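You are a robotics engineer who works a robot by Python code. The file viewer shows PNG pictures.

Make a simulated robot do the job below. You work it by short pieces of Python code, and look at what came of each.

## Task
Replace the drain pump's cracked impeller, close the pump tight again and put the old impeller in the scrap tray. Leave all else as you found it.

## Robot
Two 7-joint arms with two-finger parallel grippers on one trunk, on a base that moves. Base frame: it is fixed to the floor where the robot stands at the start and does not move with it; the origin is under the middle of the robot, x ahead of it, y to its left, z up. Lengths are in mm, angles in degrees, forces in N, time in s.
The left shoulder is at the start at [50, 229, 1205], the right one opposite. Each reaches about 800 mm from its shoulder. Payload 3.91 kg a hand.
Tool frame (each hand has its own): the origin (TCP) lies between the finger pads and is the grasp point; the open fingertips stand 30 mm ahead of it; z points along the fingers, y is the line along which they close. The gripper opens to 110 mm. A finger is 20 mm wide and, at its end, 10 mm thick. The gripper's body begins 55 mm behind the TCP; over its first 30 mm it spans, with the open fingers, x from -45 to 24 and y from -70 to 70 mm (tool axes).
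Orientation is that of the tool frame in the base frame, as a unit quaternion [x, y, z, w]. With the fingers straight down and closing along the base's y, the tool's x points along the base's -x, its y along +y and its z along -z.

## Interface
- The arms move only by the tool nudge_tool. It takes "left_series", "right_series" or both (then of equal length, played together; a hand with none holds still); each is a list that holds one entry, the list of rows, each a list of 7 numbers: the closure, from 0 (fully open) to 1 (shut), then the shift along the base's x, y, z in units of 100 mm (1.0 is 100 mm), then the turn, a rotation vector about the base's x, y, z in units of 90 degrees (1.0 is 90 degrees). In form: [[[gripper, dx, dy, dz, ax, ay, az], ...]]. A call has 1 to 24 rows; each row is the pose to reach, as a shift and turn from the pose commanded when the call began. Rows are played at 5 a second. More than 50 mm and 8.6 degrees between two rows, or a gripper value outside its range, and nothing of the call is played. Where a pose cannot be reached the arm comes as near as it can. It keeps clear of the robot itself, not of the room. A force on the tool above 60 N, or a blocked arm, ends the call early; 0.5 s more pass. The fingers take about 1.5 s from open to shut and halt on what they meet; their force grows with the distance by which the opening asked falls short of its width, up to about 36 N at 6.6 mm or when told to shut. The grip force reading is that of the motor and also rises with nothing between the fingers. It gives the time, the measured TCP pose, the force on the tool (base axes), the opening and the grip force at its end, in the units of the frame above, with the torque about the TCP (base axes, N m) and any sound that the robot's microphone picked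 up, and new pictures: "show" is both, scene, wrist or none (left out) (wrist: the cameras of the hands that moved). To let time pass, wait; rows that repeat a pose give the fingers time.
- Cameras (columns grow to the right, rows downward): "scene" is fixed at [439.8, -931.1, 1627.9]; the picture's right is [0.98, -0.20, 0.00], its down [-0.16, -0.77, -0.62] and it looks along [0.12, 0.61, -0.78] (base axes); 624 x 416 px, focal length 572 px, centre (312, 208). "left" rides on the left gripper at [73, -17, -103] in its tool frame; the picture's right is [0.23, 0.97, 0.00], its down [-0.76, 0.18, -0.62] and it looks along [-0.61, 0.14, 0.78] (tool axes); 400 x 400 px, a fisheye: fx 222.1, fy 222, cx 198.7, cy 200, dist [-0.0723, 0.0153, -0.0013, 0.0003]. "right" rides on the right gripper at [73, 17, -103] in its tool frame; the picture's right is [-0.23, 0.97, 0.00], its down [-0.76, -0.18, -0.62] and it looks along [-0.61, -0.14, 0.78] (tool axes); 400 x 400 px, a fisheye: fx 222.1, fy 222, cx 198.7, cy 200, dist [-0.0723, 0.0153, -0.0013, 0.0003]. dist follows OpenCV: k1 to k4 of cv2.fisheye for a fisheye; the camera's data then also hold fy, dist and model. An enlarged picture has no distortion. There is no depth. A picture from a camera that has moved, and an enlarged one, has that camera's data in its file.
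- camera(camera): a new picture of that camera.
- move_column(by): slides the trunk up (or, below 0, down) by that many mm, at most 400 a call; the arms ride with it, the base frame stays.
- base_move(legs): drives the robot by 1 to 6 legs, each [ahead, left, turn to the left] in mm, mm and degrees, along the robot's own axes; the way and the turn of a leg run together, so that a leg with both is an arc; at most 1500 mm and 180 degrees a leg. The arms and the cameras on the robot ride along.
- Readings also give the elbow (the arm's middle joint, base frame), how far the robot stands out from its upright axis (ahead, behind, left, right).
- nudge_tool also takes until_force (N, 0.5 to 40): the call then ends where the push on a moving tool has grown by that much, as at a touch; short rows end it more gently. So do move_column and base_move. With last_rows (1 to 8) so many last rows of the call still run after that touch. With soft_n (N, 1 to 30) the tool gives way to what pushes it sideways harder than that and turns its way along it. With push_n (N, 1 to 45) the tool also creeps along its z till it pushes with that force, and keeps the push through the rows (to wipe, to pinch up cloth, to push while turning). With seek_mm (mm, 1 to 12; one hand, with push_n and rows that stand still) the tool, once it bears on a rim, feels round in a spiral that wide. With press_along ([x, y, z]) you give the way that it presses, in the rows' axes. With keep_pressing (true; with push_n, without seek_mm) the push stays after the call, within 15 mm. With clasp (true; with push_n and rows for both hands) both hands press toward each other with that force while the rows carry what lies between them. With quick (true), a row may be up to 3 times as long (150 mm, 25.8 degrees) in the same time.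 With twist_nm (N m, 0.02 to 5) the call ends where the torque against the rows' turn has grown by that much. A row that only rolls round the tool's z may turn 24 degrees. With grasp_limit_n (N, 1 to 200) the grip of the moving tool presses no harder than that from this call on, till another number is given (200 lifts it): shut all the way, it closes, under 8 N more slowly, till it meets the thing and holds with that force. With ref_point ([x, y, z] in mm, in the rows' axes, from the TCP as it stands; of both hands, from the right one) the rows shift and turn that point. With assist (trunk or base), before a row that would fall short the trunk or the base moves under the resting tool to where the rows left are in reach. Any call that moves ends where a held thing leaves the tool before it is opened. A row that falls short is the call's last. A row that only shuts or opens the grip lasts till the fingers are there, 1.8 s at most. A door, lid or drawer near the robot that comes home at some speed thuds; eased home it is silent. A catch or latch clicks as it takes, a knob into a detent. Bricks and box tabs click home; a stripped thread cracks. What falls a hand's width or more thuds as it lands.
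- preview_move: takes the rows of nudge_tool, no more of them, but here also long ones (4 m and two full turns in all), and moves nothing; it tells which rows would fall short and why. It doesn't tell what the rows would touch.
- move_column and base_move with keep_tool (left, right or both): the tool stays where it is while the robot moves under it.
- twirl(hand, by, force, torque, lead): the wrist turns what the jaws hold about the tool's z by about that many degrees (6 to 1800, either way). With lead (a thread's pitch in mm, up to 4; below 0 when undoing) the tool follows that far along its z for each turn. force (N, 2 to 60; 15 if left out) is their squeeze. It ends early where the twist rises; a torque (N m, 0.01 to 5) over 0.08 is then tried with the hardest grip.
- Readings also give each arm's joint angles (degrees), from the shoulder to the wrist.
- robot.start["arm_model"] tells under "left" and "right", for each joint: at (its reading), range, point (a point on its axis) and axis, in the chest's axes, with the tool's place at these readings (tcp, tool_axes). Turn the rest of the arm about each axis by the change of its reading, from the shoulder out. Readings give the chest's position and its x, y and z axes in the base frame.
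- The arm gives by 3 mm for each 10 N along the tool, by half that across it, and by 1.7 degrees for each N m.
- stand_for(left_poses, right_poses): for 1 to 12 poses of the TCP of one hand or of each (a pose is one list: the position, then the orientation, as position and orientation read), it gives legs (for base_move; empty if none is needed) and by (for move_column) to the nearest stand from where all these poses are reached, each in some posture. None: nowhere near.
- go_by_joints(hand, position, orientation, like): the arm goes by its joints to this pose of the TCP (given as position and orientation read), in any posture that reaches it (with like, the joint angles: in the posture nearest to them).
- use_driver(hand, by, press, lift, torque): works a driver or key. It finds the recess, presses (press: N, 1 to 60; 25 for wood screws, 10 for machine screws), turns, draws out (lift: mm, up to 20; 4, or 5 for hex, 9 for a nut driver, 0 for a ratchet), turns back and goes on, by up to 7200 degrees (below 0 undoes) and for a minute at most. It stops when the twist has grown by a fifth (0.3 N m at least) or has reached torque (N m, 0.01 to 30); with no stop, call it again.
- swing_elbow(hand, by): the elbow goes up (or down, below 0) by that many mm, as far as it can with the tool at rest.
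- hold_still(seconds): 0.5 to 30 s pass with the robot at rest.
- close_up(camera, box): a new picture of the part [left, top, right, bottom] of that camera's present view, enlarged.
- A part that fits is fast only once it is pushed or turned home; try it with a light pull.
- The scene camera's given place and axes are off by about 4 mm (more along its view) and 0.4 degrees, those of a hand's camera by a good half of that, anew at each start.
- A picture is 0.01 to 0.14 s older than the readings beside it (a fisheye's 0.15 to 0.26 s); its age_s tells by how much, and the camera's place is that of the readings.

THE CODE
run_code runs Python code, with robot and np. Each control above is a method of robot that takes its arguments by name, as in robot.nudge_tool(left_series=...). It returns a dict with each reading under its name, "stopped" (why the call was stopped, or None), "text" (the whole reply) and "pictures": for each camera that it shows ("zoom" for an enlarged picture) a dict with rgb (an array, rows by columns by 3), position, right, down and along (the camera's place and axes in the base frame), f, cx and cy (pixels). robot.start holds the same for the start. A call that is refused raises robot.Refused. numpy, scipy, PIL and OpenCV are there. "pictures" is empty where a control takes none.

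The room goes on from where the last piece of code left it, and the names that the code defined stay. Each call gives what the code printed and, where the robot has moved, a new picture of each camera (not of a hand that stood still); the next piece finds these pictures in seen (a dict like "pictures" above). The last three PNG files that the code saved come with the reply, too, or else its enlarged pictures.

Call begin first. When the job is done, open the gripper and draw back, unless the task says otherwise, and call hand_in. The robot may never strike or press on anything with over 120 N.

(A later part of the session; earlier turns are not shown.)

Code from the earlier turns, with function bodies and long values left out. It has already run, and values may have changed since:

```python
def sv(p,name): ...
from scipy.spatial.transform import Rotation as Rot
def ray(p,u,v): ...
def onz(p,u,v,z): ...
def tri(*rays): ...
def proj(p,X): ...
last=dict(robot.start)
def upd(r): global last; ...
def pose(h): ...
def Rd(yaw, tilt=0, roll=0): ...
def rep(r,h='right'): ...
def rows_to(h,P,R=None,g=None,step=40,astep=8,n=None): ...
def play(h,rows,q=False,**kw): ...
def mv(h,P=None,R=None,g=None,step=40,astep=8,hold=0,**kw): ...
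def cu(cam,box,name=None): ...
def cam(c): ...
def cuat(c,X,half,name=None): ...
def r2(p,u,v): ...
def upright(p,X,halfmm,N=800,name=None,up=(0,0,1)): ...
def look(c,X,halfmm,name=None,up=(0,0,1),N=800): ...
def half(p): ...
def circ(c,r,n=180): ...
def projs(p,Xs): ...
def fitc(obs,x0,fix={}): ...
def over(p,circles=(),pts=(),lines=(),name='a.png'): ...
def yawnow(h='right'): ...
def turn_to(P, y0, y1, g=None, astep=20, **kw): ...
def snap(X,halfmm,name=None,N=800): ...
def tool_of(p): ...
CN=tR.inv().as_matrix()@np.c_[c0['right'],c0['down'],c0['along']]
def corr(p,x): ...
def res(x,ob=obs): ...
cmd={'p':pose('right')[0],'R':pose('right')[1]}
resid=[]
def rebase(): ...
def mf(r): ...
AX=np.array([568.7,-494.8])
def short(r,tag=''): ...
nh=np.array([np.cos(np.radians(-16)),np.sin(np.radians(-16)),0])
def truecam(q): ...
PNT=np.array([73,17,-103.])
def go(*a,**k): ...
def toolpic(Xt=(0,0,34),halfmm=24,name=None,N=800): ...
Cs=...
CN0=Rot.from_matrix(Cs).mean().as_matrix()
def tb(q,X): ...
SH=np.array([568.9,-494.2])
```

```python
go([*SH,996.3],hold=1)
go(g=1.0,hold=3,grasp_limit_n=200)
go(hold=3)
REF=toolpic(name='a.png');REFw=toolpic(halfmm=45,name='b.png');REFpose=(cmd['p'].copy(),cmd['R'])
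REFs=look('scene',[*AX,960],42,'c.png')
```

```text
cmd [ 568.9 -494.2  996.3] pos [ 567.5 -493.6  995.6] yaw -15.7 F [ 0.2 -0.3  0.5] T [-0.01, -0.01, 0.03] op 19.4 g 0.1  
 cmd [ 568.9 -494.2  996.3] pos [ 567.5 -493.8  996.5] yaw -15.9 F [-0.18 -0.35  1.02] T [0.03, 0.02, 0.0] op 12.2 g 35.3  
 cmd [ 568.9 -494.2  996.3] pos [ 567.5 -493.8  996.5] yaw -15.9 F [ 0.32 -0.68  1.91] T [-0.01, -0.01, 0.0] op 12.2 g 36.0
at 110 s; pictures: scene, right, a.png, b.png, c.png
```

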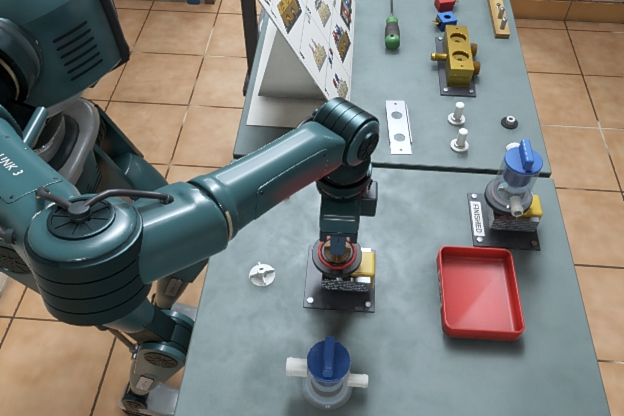

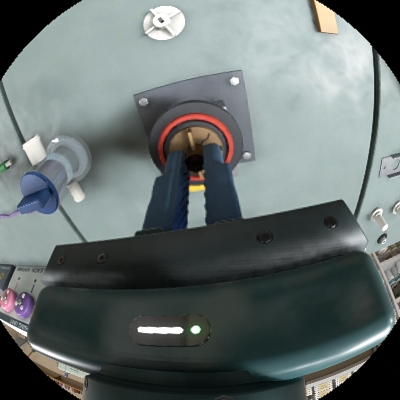

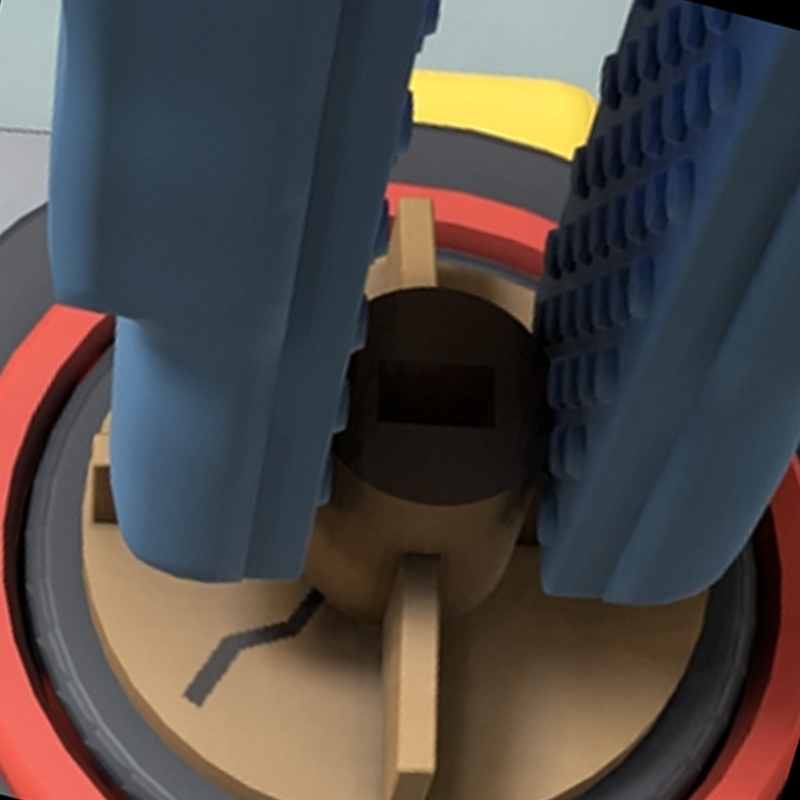

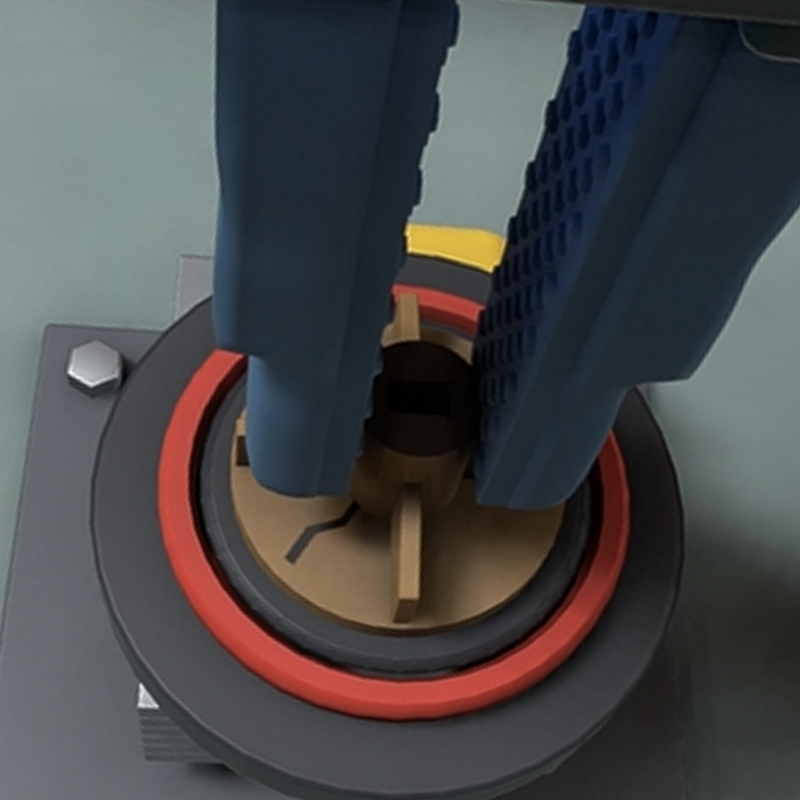

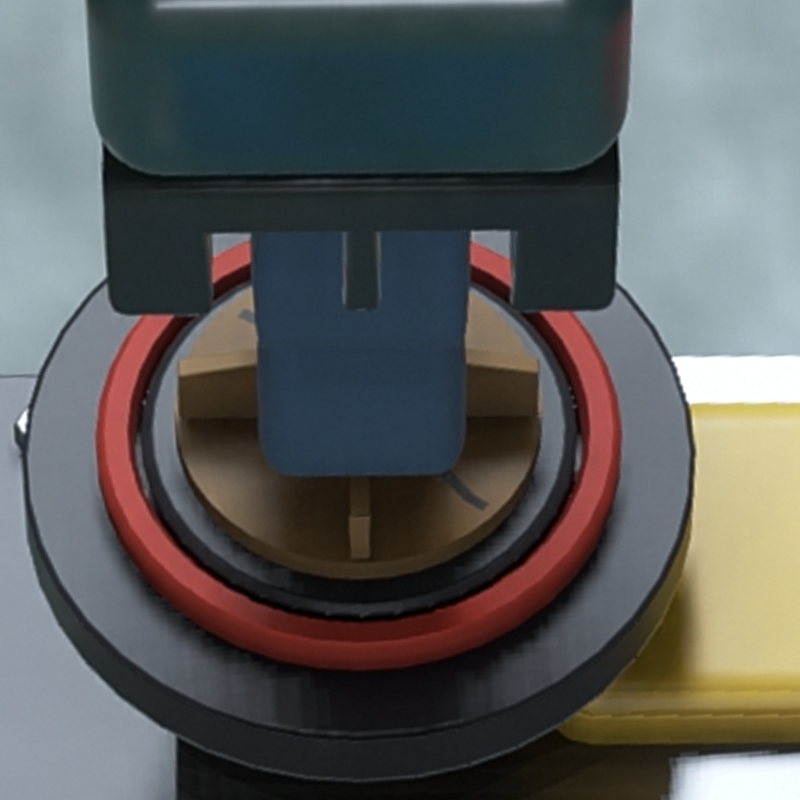

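```python
PULL={}
for z in(997.5,999,1000.5,1002,1004,1006,1008,1010,1012):
    r=go([*SH,z],step=1,hold=2)
    if z in(1002,1006,1008,1010,1012): PULL[z]=(toolpic(halfmm=45),look('scene',[*AX,960],42))
    if mf(r)[2]<-25: break
k=max(PULL);sv(PULL[k][0],'a.png');sv(PULL[k][1],'b.png')
```

```text
cmd [ 568.9 -494.2  997.5] pos [ 567.4 -493.8  996.5] yaw -15.7 F [-0.17 -0.52  0.24] T [0.0, 0.01, 0.02] op 12.2 g 36.0  
 cmd [ 568.9 -494.2  999. ] pos [ 569.  -494.8 1000.2] yaw -15.7 F [ 0.31 -0.39  0.74] T [0.01, -0.01, -0.04] op 12.2 g 36.0  
 cmd [ 568.9 -494.2 1000.5] pos [ 567.7 -494.1 1000.7] yaw -15.9 F [-0.04 -0.43 -0.29] T [0.04, 0.0, -0.04] op 12.2 g 36.0  
 cmd [ 568.9 -494.2 1002. ] pos [ 568.7 -494.9 1003.3] yaw -15.7 F [ 0.3  -0.13 -0.01] T [0.0, 0.01, -0.01] op 12.2 g 35.7  
 cmd [ 568.9 -494.2 1004. ] pos [ 568.5 -493.7 1004.2] yaw -15.7 F [ 0.   -0.54  0.22] T [0.0, 0.0, 0.02] op 12.2 g 36.8  
 cmd [ 568.9 -494.2 1006. ] pos [ 569.1 -493.1 1006.1] yaw -15.7 F [ 0.19 -0.03  0.36] T [0.02, 0.02, 0.02] op 12.2 g 35.6  
 cmd [ 568.9 -494.2 1008. ] pos [ 568.3 -493.6 1009.3] yaw -15.7 F [-0.25  0.04 -0.07] T [-0.04, 0.0, -0.01] op 12.2 g 36.3  
 cmd [ 568.9 -494.2 1010. ] pos [ 568.2 -494.1 1009.7] yaw -15.9 F [-0.22 -0.18  0.04] T [0.01, 0.01, 0.0] op 12.2 g 36.1  
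 cmd [ 568.9 -494.2 1012. ] pos [ 569.3 -494.5 1013. ] yaw -15.7 F [-0.12 -0.16  0.26] T [0.01, -0.02, -0.03] op 12.2 g 35.5
at 118 s; pictures: scene, right, a.png, b.png
```

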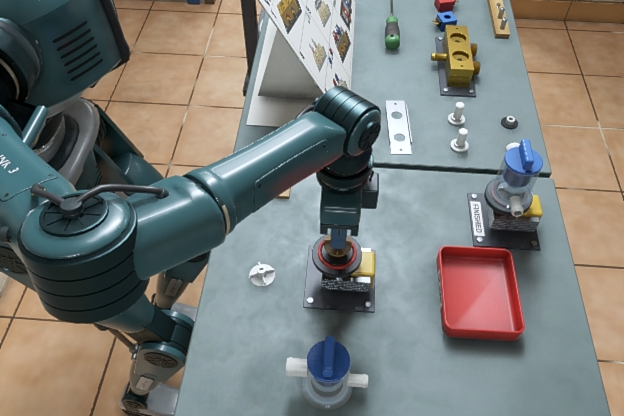

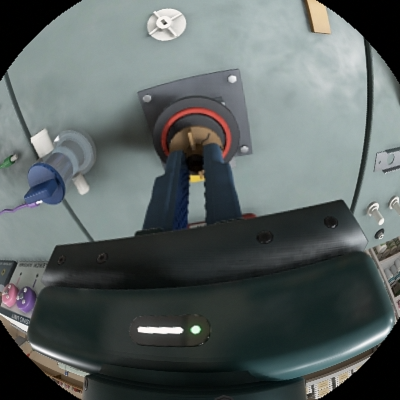

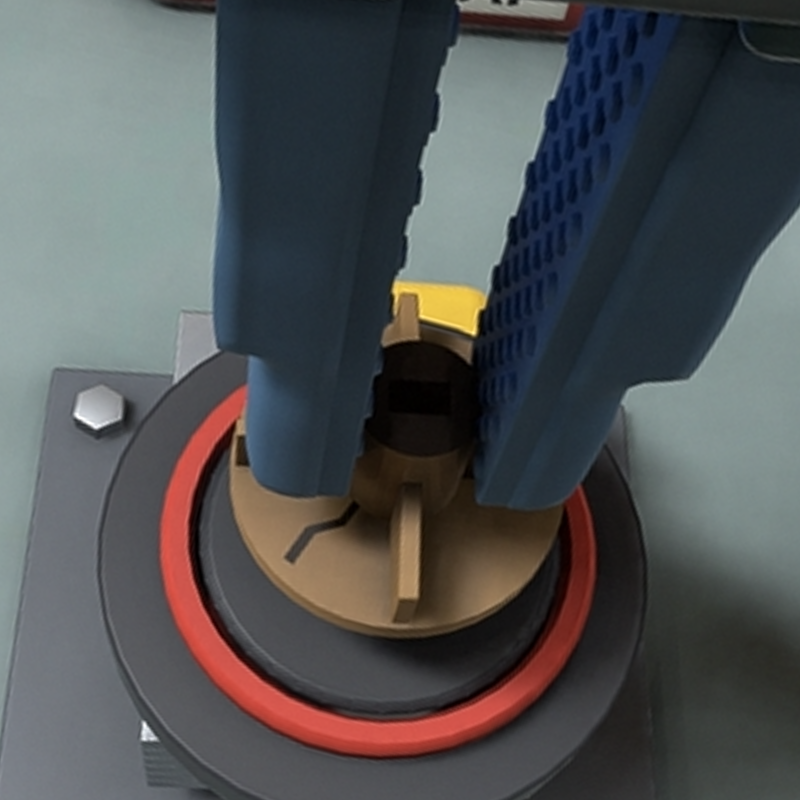

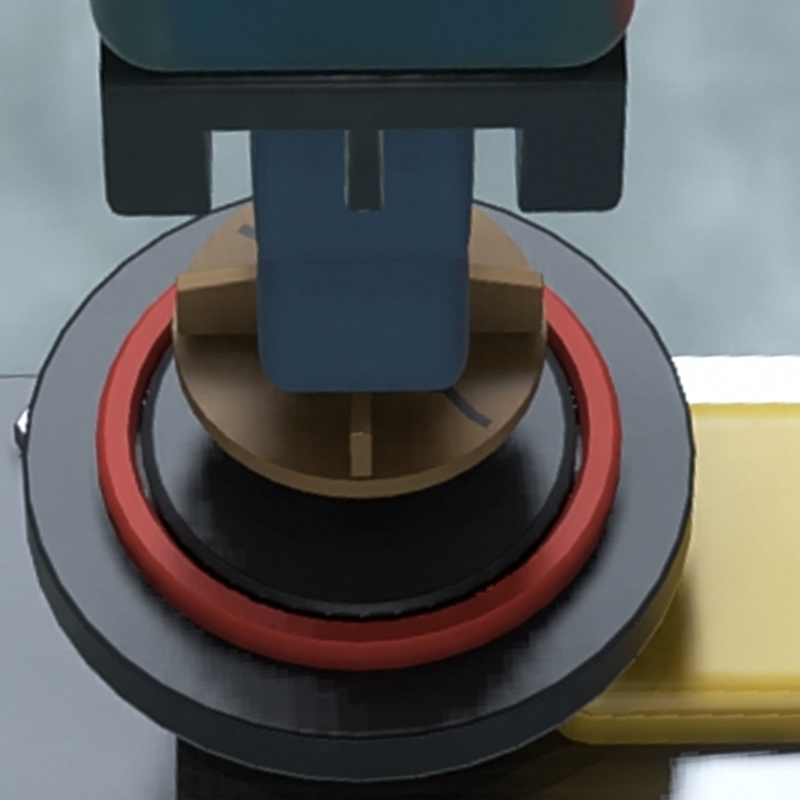

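```python
for z in(1014,1016):
    go([*SH,z],step=1,hold=2);PULL[z]=(toolpic(halfmm=45),look('scene',[*AX,960],42))
go([*SH,1050],step=8)
go(np.array([*SH,1040])+nh*100,hold=2)
SHs=look('scene',[*AX,960],42,'a.png')
TRv=snap([765,-553,900],110,'b.png');sc=cam('scene')
TRs=look('scene',[765,-553,900],110,'c.png')
print(last['right_joint angles'])
```

```text
cmd [ 568.9 -494.2 1014. ] pos [ 568.4 -495.1 1015.1] yaw -15.9 F [0.21 0.23 0.  ] T [-0.01, 0.01, 0.03] op 12.2 g 35.9  
 cmd [ 568.9 -494.2 1016. ] pos [ 567.6 -494.8 1016. ] yaw -15.7 F [ 0.59 -0.03  0.01] T [0.01, 0.01, 0.05] op 12.2 g 35.9  
 cmd [ 568.9 -494.2 1050. ] pos [ 567.9 -494.8 1050.7] yaw -15.9 F [-1.2  0.8 -0.3] T [0.02, -0.02, 0.02] op 12.2 g 35.9  
 cmd [ 665.03 -521.76 1040.  ] pos [ 664.2 -521.5 1041.1] yaw -15.7 F [ 0.52 -0.2  -0.12] T [-0.01, 0.0, -0.02] op 12.2 g 36.3  
[100.8, 28.3, -104.9, 65.7, -77.5, 85.1, -144.8]
at 122 s; pictures: scene, right, a.png, b.png, c.png
```

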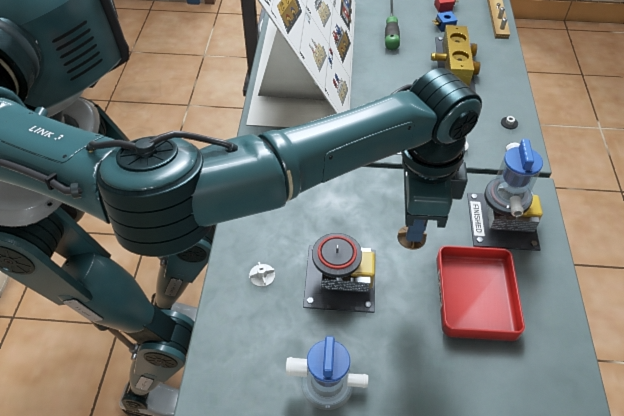

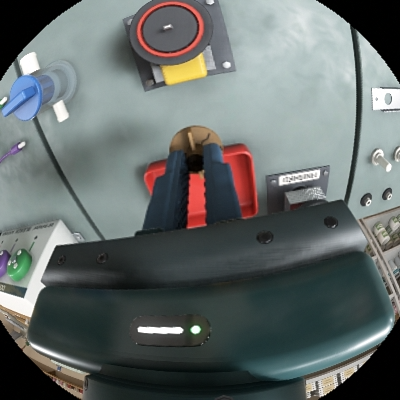

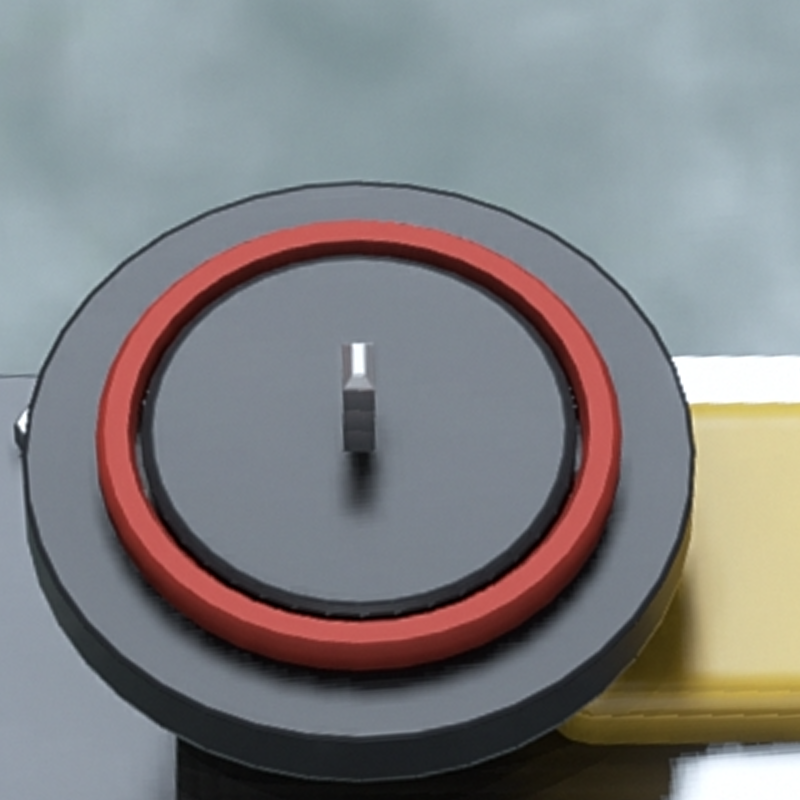

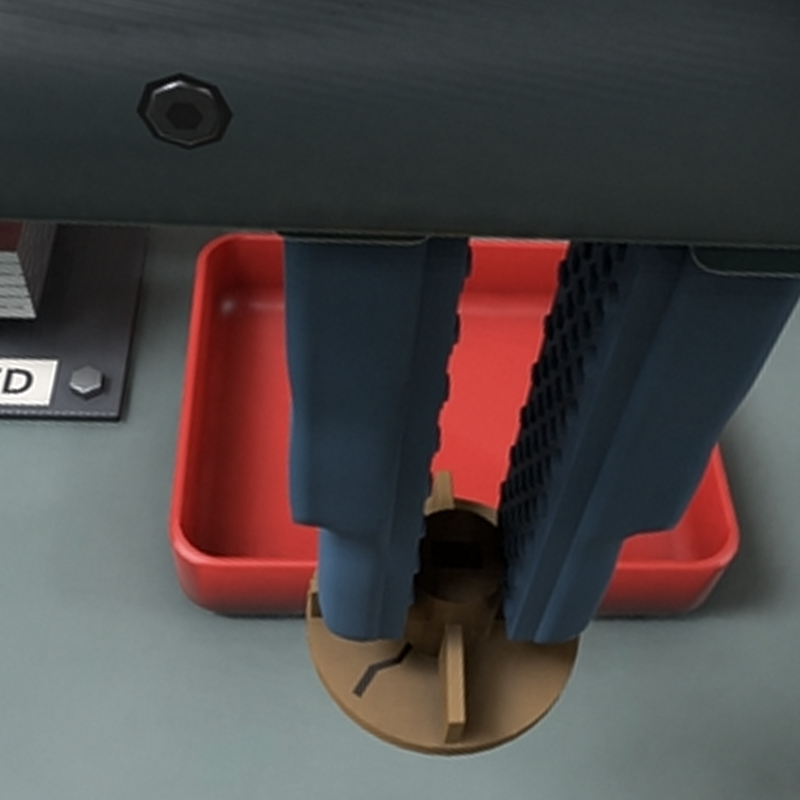

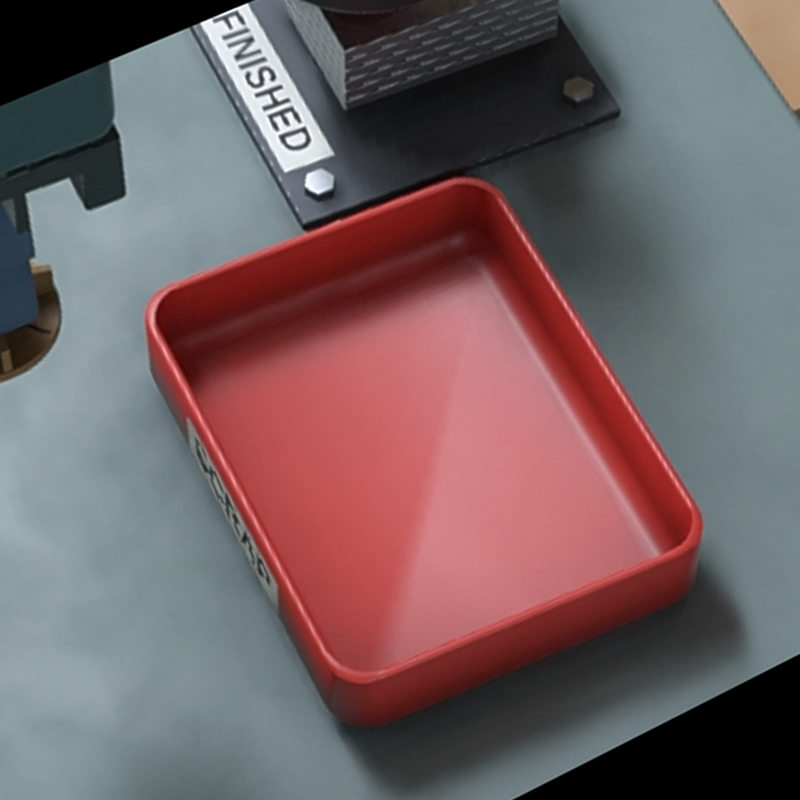

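```python
cs=[tri(ray(TRv,*a),ray(TRs,*b)) for a,b in(((182,553),(153,300)),((728,557),(345,678)),((208,243),(482,183)))];print(cs)
TC=(cs[1][0]+cs[2][0])/2;print(TC)
for tilt,dn in((10,-20),(15,-15),(20,-10)):
    R=Rd(-16,tilt);B=np.array([*TC[:2],881])+nh*dn;P=B-R.apply([0,0,44])
    print(tilt,P,robot.preview_move(right_series=[[[float(x) for x in rr] for rr in rows_to('right',P+[0,0,50],R)]])['text'],robot.preview_move(right_series=[[[float(x) for x in rr] for rr in rows_to('right',P,R)]])['text'])
```

```text
[(array([ 730.56, -486.86,  907.13]), [1.09, 1.09]), (array([ 693.34, -614.44,  909.92]), [0.27, 0.27]), (array([ 830.28, -513.3 ,  904.71]), [0.44, 0.44])]
[ 761.81 -563.87  907.32]
10 [ 735.24 -556.25  924.33] every row is in reach every row is in reach
15 [ 736.45 -556.6   923.5 ] every row is in reach every row is in reach
20 [ 737.73 -556.97  922.35] every row is in reach every row is in reach
at 122 s; pictures: scene
```

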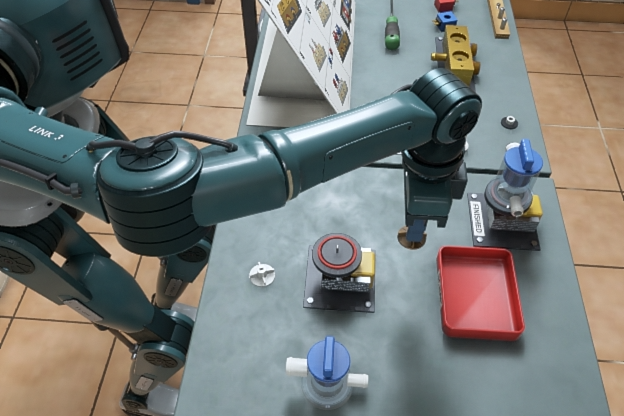

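```python
R=Rd(-16,12);B=np.array([*TC[:2],881])-nh*15;PT=B-R.apply([0,0,44])
go(PT+[0,0,70],R,step=25,astep=4)
go(PT+[0,0,14],R,step=12,hold=1)
r=go(PT+[0,0,-4],R,step=1.5,until_force=2.5)
go(hold=2)
TRs=look('scene',[765,-553,900],110,'c.png')
```

```text
cmd [ 738.6  -557.21  994.04] pos [ 738.7 -558.5  994.4] yaw -15.9 F [-0.9 -0.5  0.2] T [-0.03, -0.02, 0.03] op 12.2 g 36.0  
 cmd [ 738.6  -557.21  938.04] pos [ 738.2 -556.5  938.3] yaw -15.9 F [-0.3  0.7  0.2] T [-0.02, -0.05, 0.0] op 12.2 g 36.3  
 cmd [ 738.6  -557.21  931.1 ] pos [ 739.5 -556.8  931.1] yaw -15.9 F [ 0.8  0.4 -0.5] T [-0.02, 0.01, 0.02] op 12.2 g 36.2 stopped in row 8 (right hand): the force on the tool changed by as much as was asked; the commanded pose now lies on the row's line, as far along as the tool got 
 cmd [ 738.6  -557.21  931.1 ] pos [ 739.6 -557.   931.1] yaw -15.9 F [ 0.02 -0.24  0.09] T [-0.01, 0.0, 0.01] op 12.2 g 35.9
at 127 s; pictures: scene, right, c.png
```

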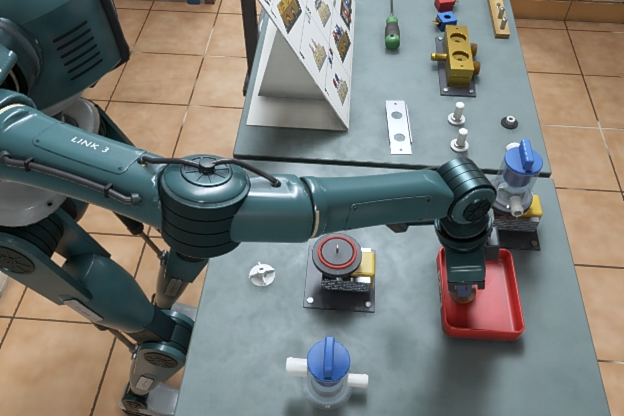

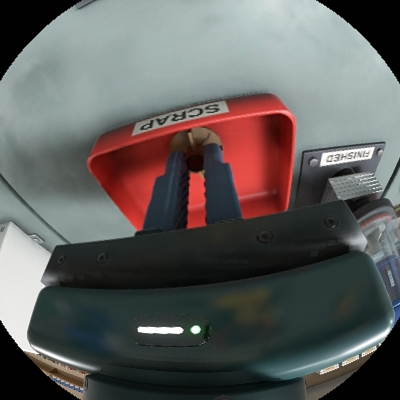

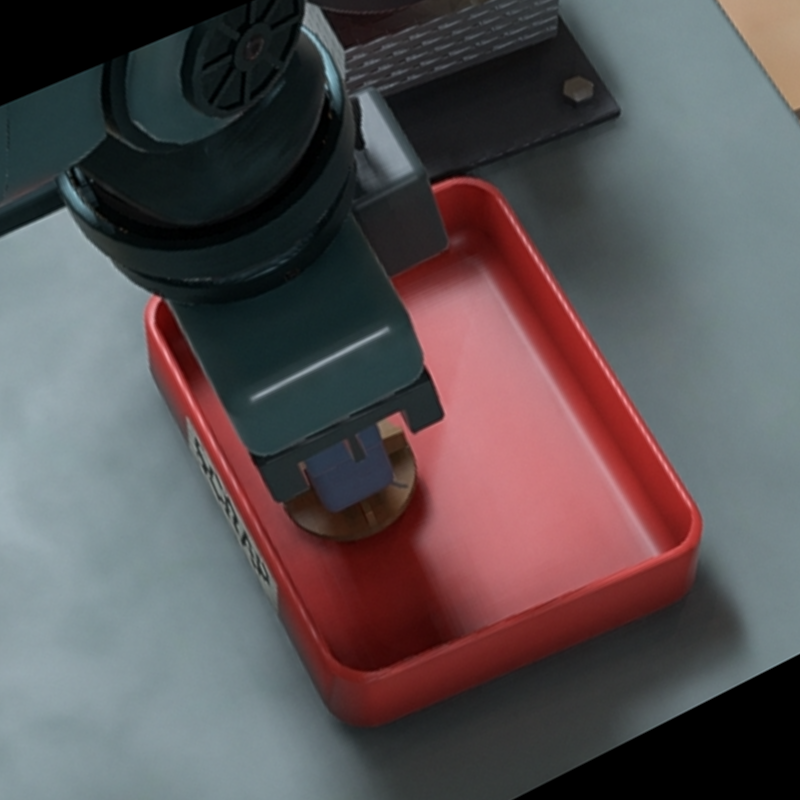

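```python
go(g=0.7,hold=2)
go(PT+[0,0,80],R,step=15)
go(np.array([*SH,1050])+nh*90,Rd(-16),step=30,astep=4)
NP=np.array([457.,-466.])
go([*NP,1050],Rd(-16),step=35)
go([*NP,1000],Rd(-16),step=25,hold=2)
N1=snap([*NP,895],32,'a.png');N1=truecam(N1)
TRs=look('scene',[765,-553,900],110,'c.png')
print(last['right_joint angles'])
```

```text
cmd [ 738.6  -557.21  931.1 ] pos [ 739.6 -557.   931.1] yaw -15.9 F [ 0.13  0.12 -0.17] T [-0.02, 0.03, -0.01] op 33.2 g 0.1  
 cmd [ 738.6  -557.21 1004.04] pos [ 738.4 -556.5 1004.5] yaw -15.9 F [-0.1  0.  -0.7] T [0.01, -0.03, -0.04] op 33.2 g 0.1  
 cmd [ 655.41 -519.01 1050.  ] pos [ 654.9 -519.  1049.1] yaw -15.7 F [ 0.2 -0.4  0.6] T [0.02, 0.03, 0.02] op 33.2 g 0.1  
 cmd [ 457. -466. 1050.] pos [ 456.6 -466.1 1050.7] yaw -15.9 F [ 0.2 -0.2  0.2] T [0.01, 0.03, 0.0] op 33.2 g 0.0  
 cmd [ 457. -466. 1000.] pos [ 457.8 -465.9  999.4] yaw -15.6 F [ 0.36  0.05 -0.53] T [0.0, 0.01, 0.01] op 33.2 g 0.1  
[102.4, 54.9, -107.8, 124.3, -88.3, 79.6, -112.4]
at 134 s; pictures: scene, right, a.png, c.png
```

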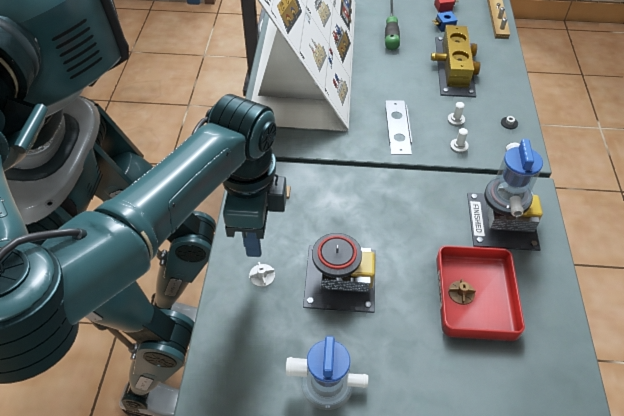

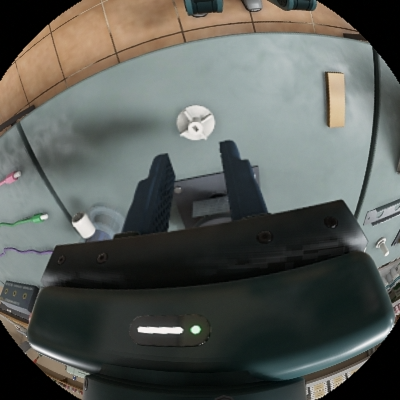

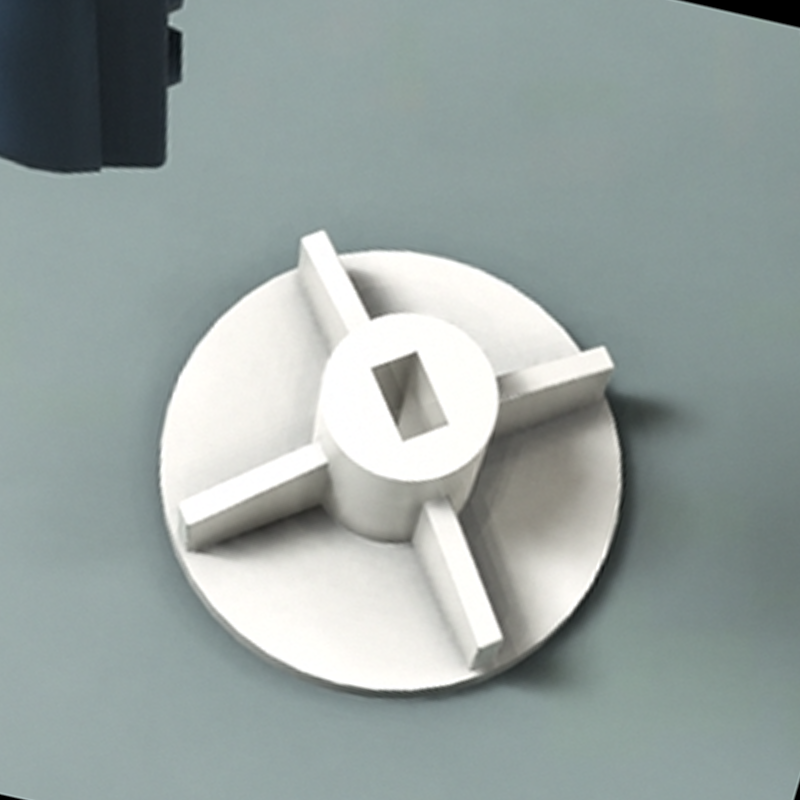

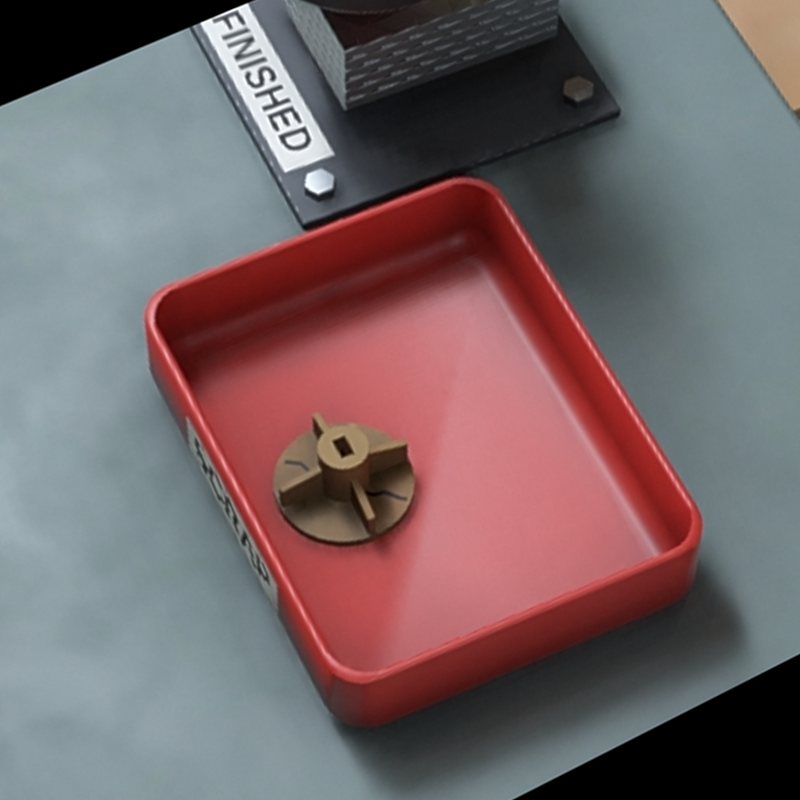

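```python
zh=895.5
c=onz(N1,410,396,zh);a=onz(N1,313,234,zh-9);b=onz(N1,492,646,zh-9);a2=onz(N1,183,516,zh-9);b2=onz(N1,608,358,zh-9)
ang=np.degrees(np.arctan2(*(a-b)[[1,0]]));ang2=np.degrees(np.arctan2(*(b2-a2)[[1,0]]));print(c,ang,ang2)
NY=(ang-90+ang2)/2-0.3
NP=c[:2]+nh[:2]*2.7
go([*NP,1000],Rd(NY),astep=8)
go([*NP,950],Rd(NY),step=15,hold=1)
go([*NP,932],Rd(NY),step=6,hold=2,g=0.75)
N2=toolpic(name='a.png')
Is=look('scene',[*NP,920],70,'c.png')
```

```text
[ 455.85 -469.08  895.5 ] 5.270476980652616 -84.68859283372913
 cmd [ 458.45 -469.83 1000.  ] pos [ 459.1 -469.4 1000.9] yaw -85.2 F [ 0.7 -0.7  1.6] T [0.0, -0.06, 0.02] op 33.2 g 0.1  
 cmd [ 458.45 -469.83  950.  ] pos [ 459.3 -470.7  950. ] yaw -85.1 F [-0.1 -0.2  0.1] T [0.01, -0.02, -0.01] op 33.2 g 0.0  
 cmd [ 458.45 -469.83  932.  ] pos [ 459.2 -471.3  931.8] yaw -85.1 F [ 0.19  0.01 -0.13] T [-0.02, 0.01, -0.03] op 26.9 g 0.0
at 139 s; pictures: scene, right, a.png, c.png
```

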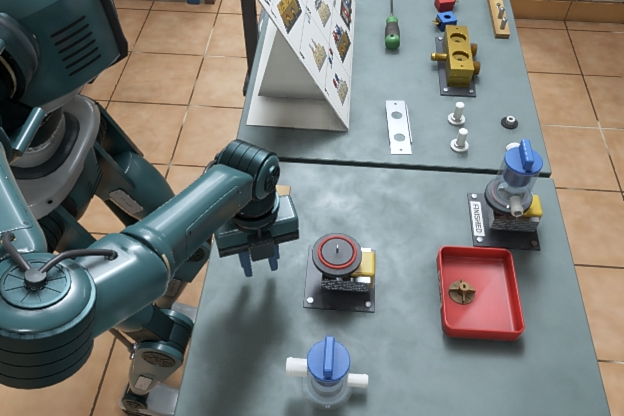

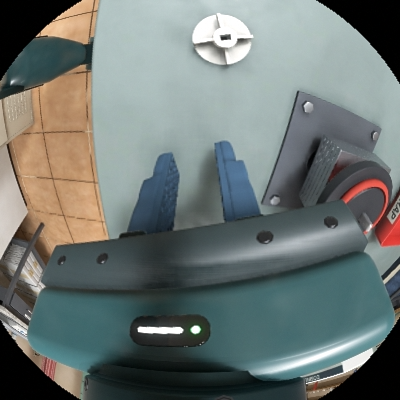

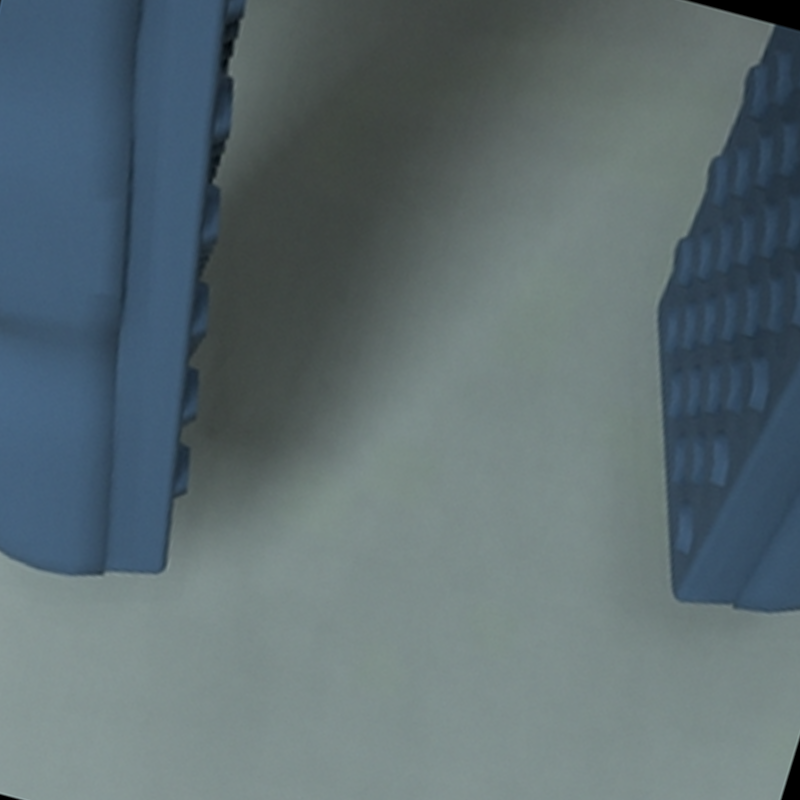

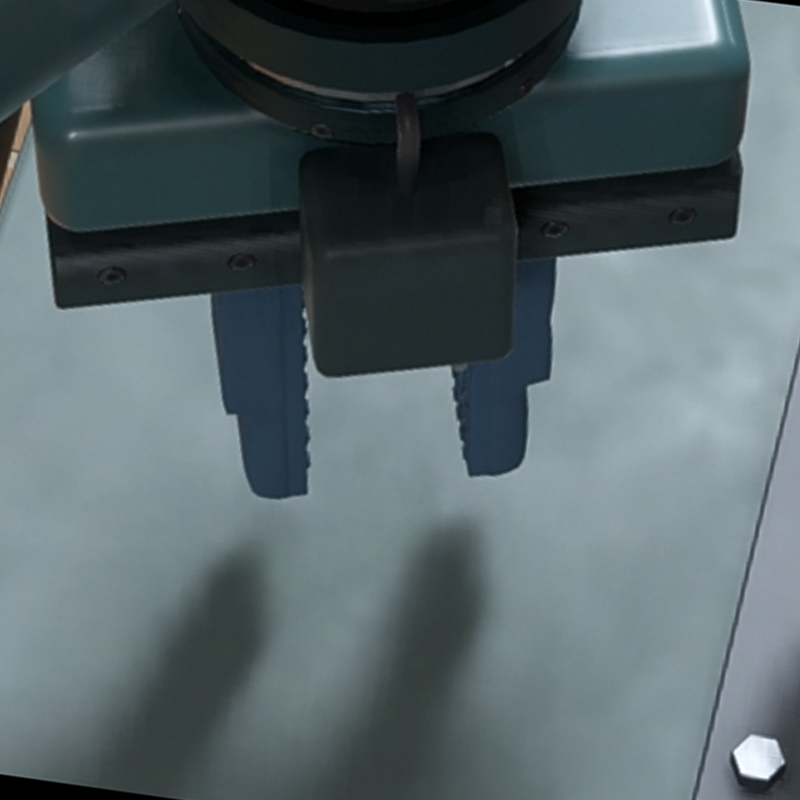

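```python
p=cam('right');e=onz(p,224,39,895);print(e)
go([*NP,1000],Rd(NY),step=20,hold=2)
N1=truecam(snap(e,32,'a.png'))
Is=look('scene',[*e[:2],890],120,'c.png')
```

```text
[ 485.12 -384.2   895.  ]
 cmd [ 458.45 -469.83 1000.  ] pos [ 458.6 -469.6 1000.6] yaw -85.1 F [0.3  0.02 0.55] T [-0.01, -0.02, 0.03] op 26.9 g 0.0
at 140 s; pictures: scene, right, a.png, c.png
```

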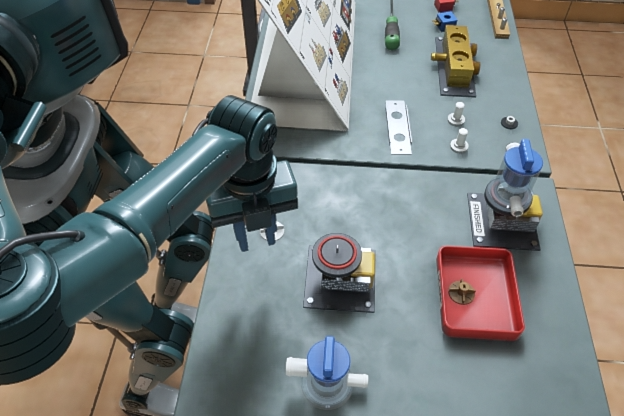

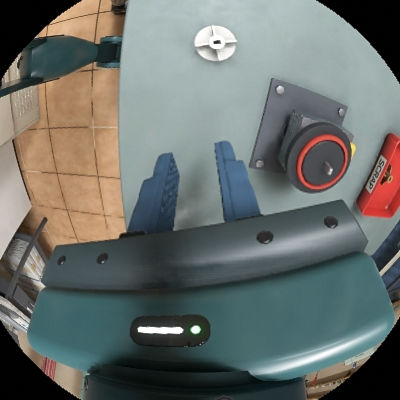

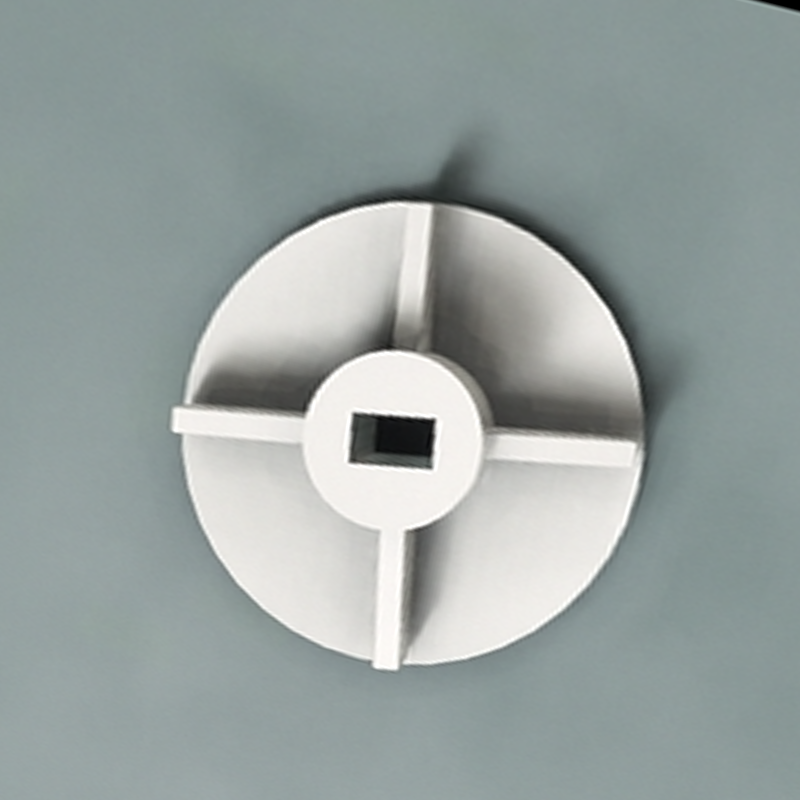

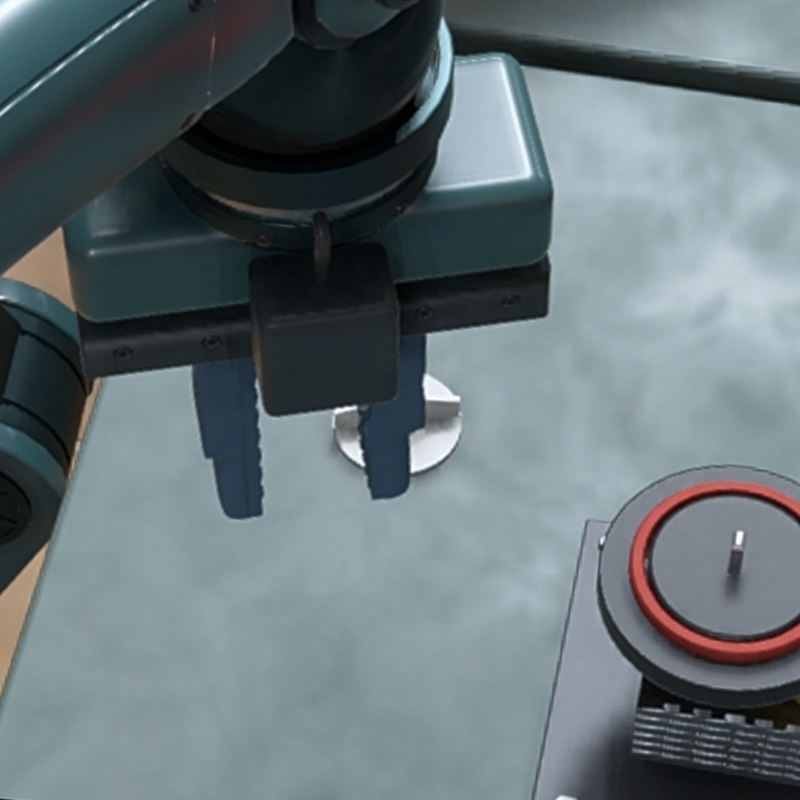

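```python
c=onz(N1,392,440,zh);a=onz(N1,172,419,zh-9);b=onz(N1,634,454,zh-9);a2=onz(N1,386,669,zh-9);b2=onz(N1,420,204,zh-9)
ang=np.degrees(np.arctan2(*(a-b)[[1,0]]));ang2=np.degrees(np.arctan2(*(b2-a2)[[1,0]]));print(c,ang,ang2)
NY=(ang-90+ang2)/2-0.3
NP=c[:2]+Rd(NY).apply([-2.2,0,0])[:2]
go([*NP,1000],Rd(NY),astep=8)
go([*NP,950],Rd(NY),step=15,hold=2)
N2=toolpic((0,0,54),name='a.png')
print(tb(N2,onz(N2,400,400,54)))
```

```text
[ 486.94 -384.74  895.5 ] 2.4533222606559444 -87.62462615366248
 cmd [ 487.02 -386.94 1000.  ] pos [ 487.3 -387.4  999.6] yaw -87.9 F [-0.4 -0.5 -0.4] T [-0.01, 0.02, 0.01] op 26.9 g 0.0  
 cmd [ 487.02 -386.94  950.  ] pos [ 486.6 -387.3  949.6] yaw -87.7 F [-0.18 -0.13 -0.03] T [0.03, 0.0, 0.02] op 26.9 g 0.1  
[ 487.02 -386.94  896.  ]
at 142 s; pictures: scene, right, a.png
```

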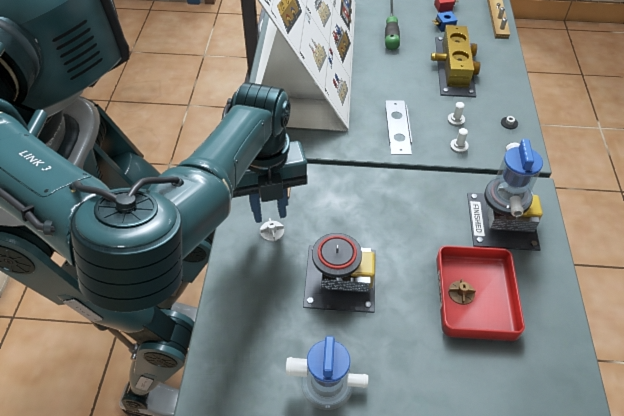

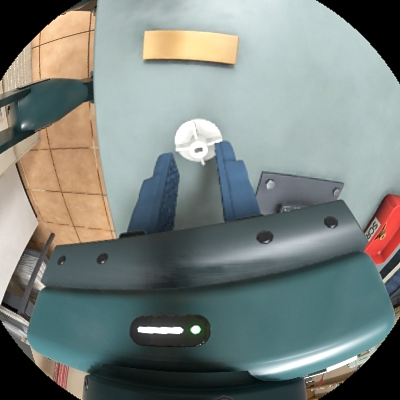

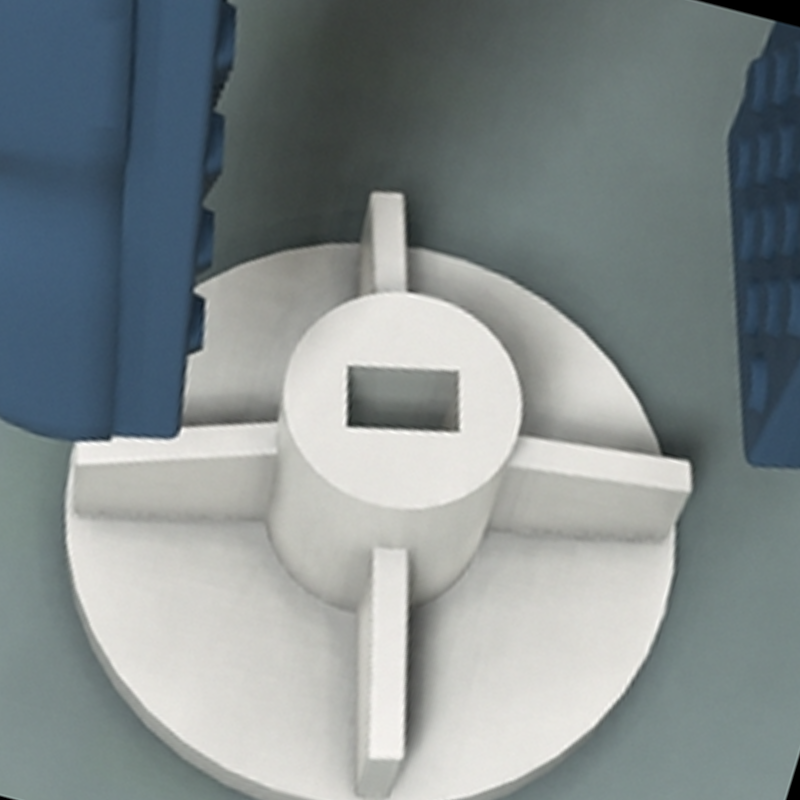

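```python
go([*NP,933],Rd(NY),step=5,hold=2)
go(g=0.82,hold=2)
N3=toolpic(name='a.png')
```

```text
cmd [ 487.02 -386.94  933.  ] pos [ 487.2 -386.5  932.4] yaw -87.7 F [0.04 0.4  0.08] T [-0.01, 0.0, -0.02] op 26.9 g 0.1  
 cmd [ 487.02 -386.94  933.  ] pos [ 487.1 -386.6  932.3] yaw -87.7 F [-0.14 -0.14  0.1 ] T [0.0, 0.0, 0.02] op 19.9 g 0.0
at 145 s; pictures: scene, right, a.png
```

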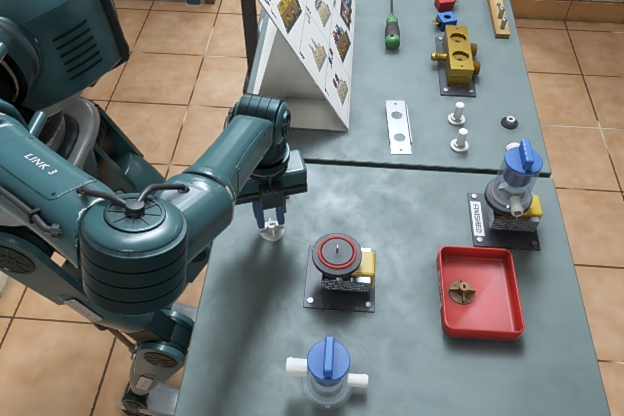

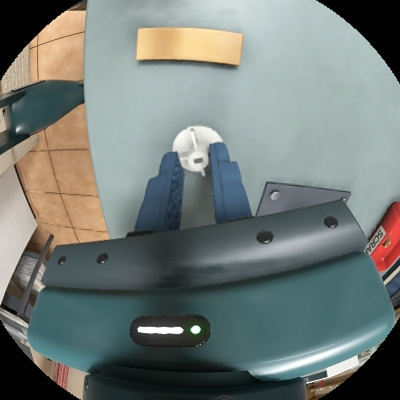

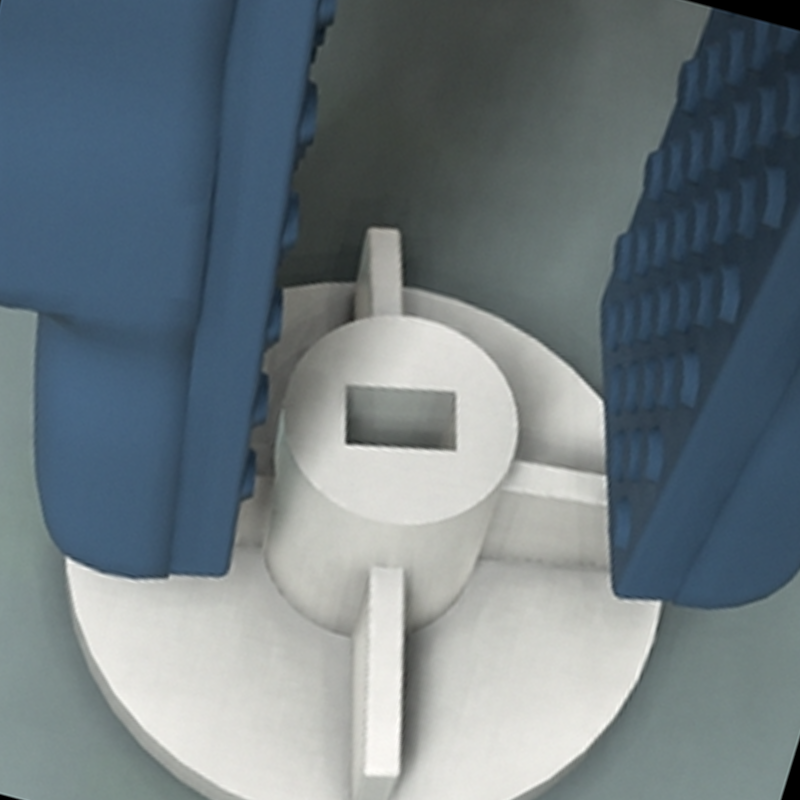

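```python
d=onz(N3,401,418,35.5)-onz(N3,414.4,450.5,35.5);print(d)
NP=NP+cmd['R'].apply(d)[:2]
go([*NP,933],hold=2)
go([*NP,926.5],step=3,hold=2)
N3=toolpic(name='a.png')
r=go([*NP,917],step=0.5,until_force=3)
go(hold=2)
N4=toolpic(name='b.png')
```

```text
[-2.15  0.81  0.  ]
 cmd [ 487.91 -389.05  933.  ] pos [ 487.3 -388.3  932.2] yaw -87.7 F [ 0.06 -0.12 -0.03] T [-0.02, -0.03, -0.02] op 19.9 g 0.1  
 cmd [ 487.91 -389.05  926.5 ] pos [ 487.6 -388.6  926.3] yaw -87.7 F [ 0.29 -0.15  0.2 ] T [-0.02, 0.01, 0.01] op 19.9 g 0.1  
 cmd [ 487.91 -389.05  923.2 ] pos [ 488.2 -388.6  923.2] yaw -87.7 F [-0.1 -0.3 -0.4] T [-0.01, -0.01, -0.04] op 19.9 g 0.3 stopped in row 11 (right hand): the force on the tool changed by as much as was asked; the commanded pose now lies on the row's line, as far along as the tool got 
 cmd [ 487.91 -389.05  923.2 ] pos [ 488.2 -388.6  923.2] yaw -87.7 F [-0.16  0.01  0.71] T [0.02, 0.03, -0.03] op 19.9 g 0.2
at 150 s; pictures: scene, right, a.png, b.png
```

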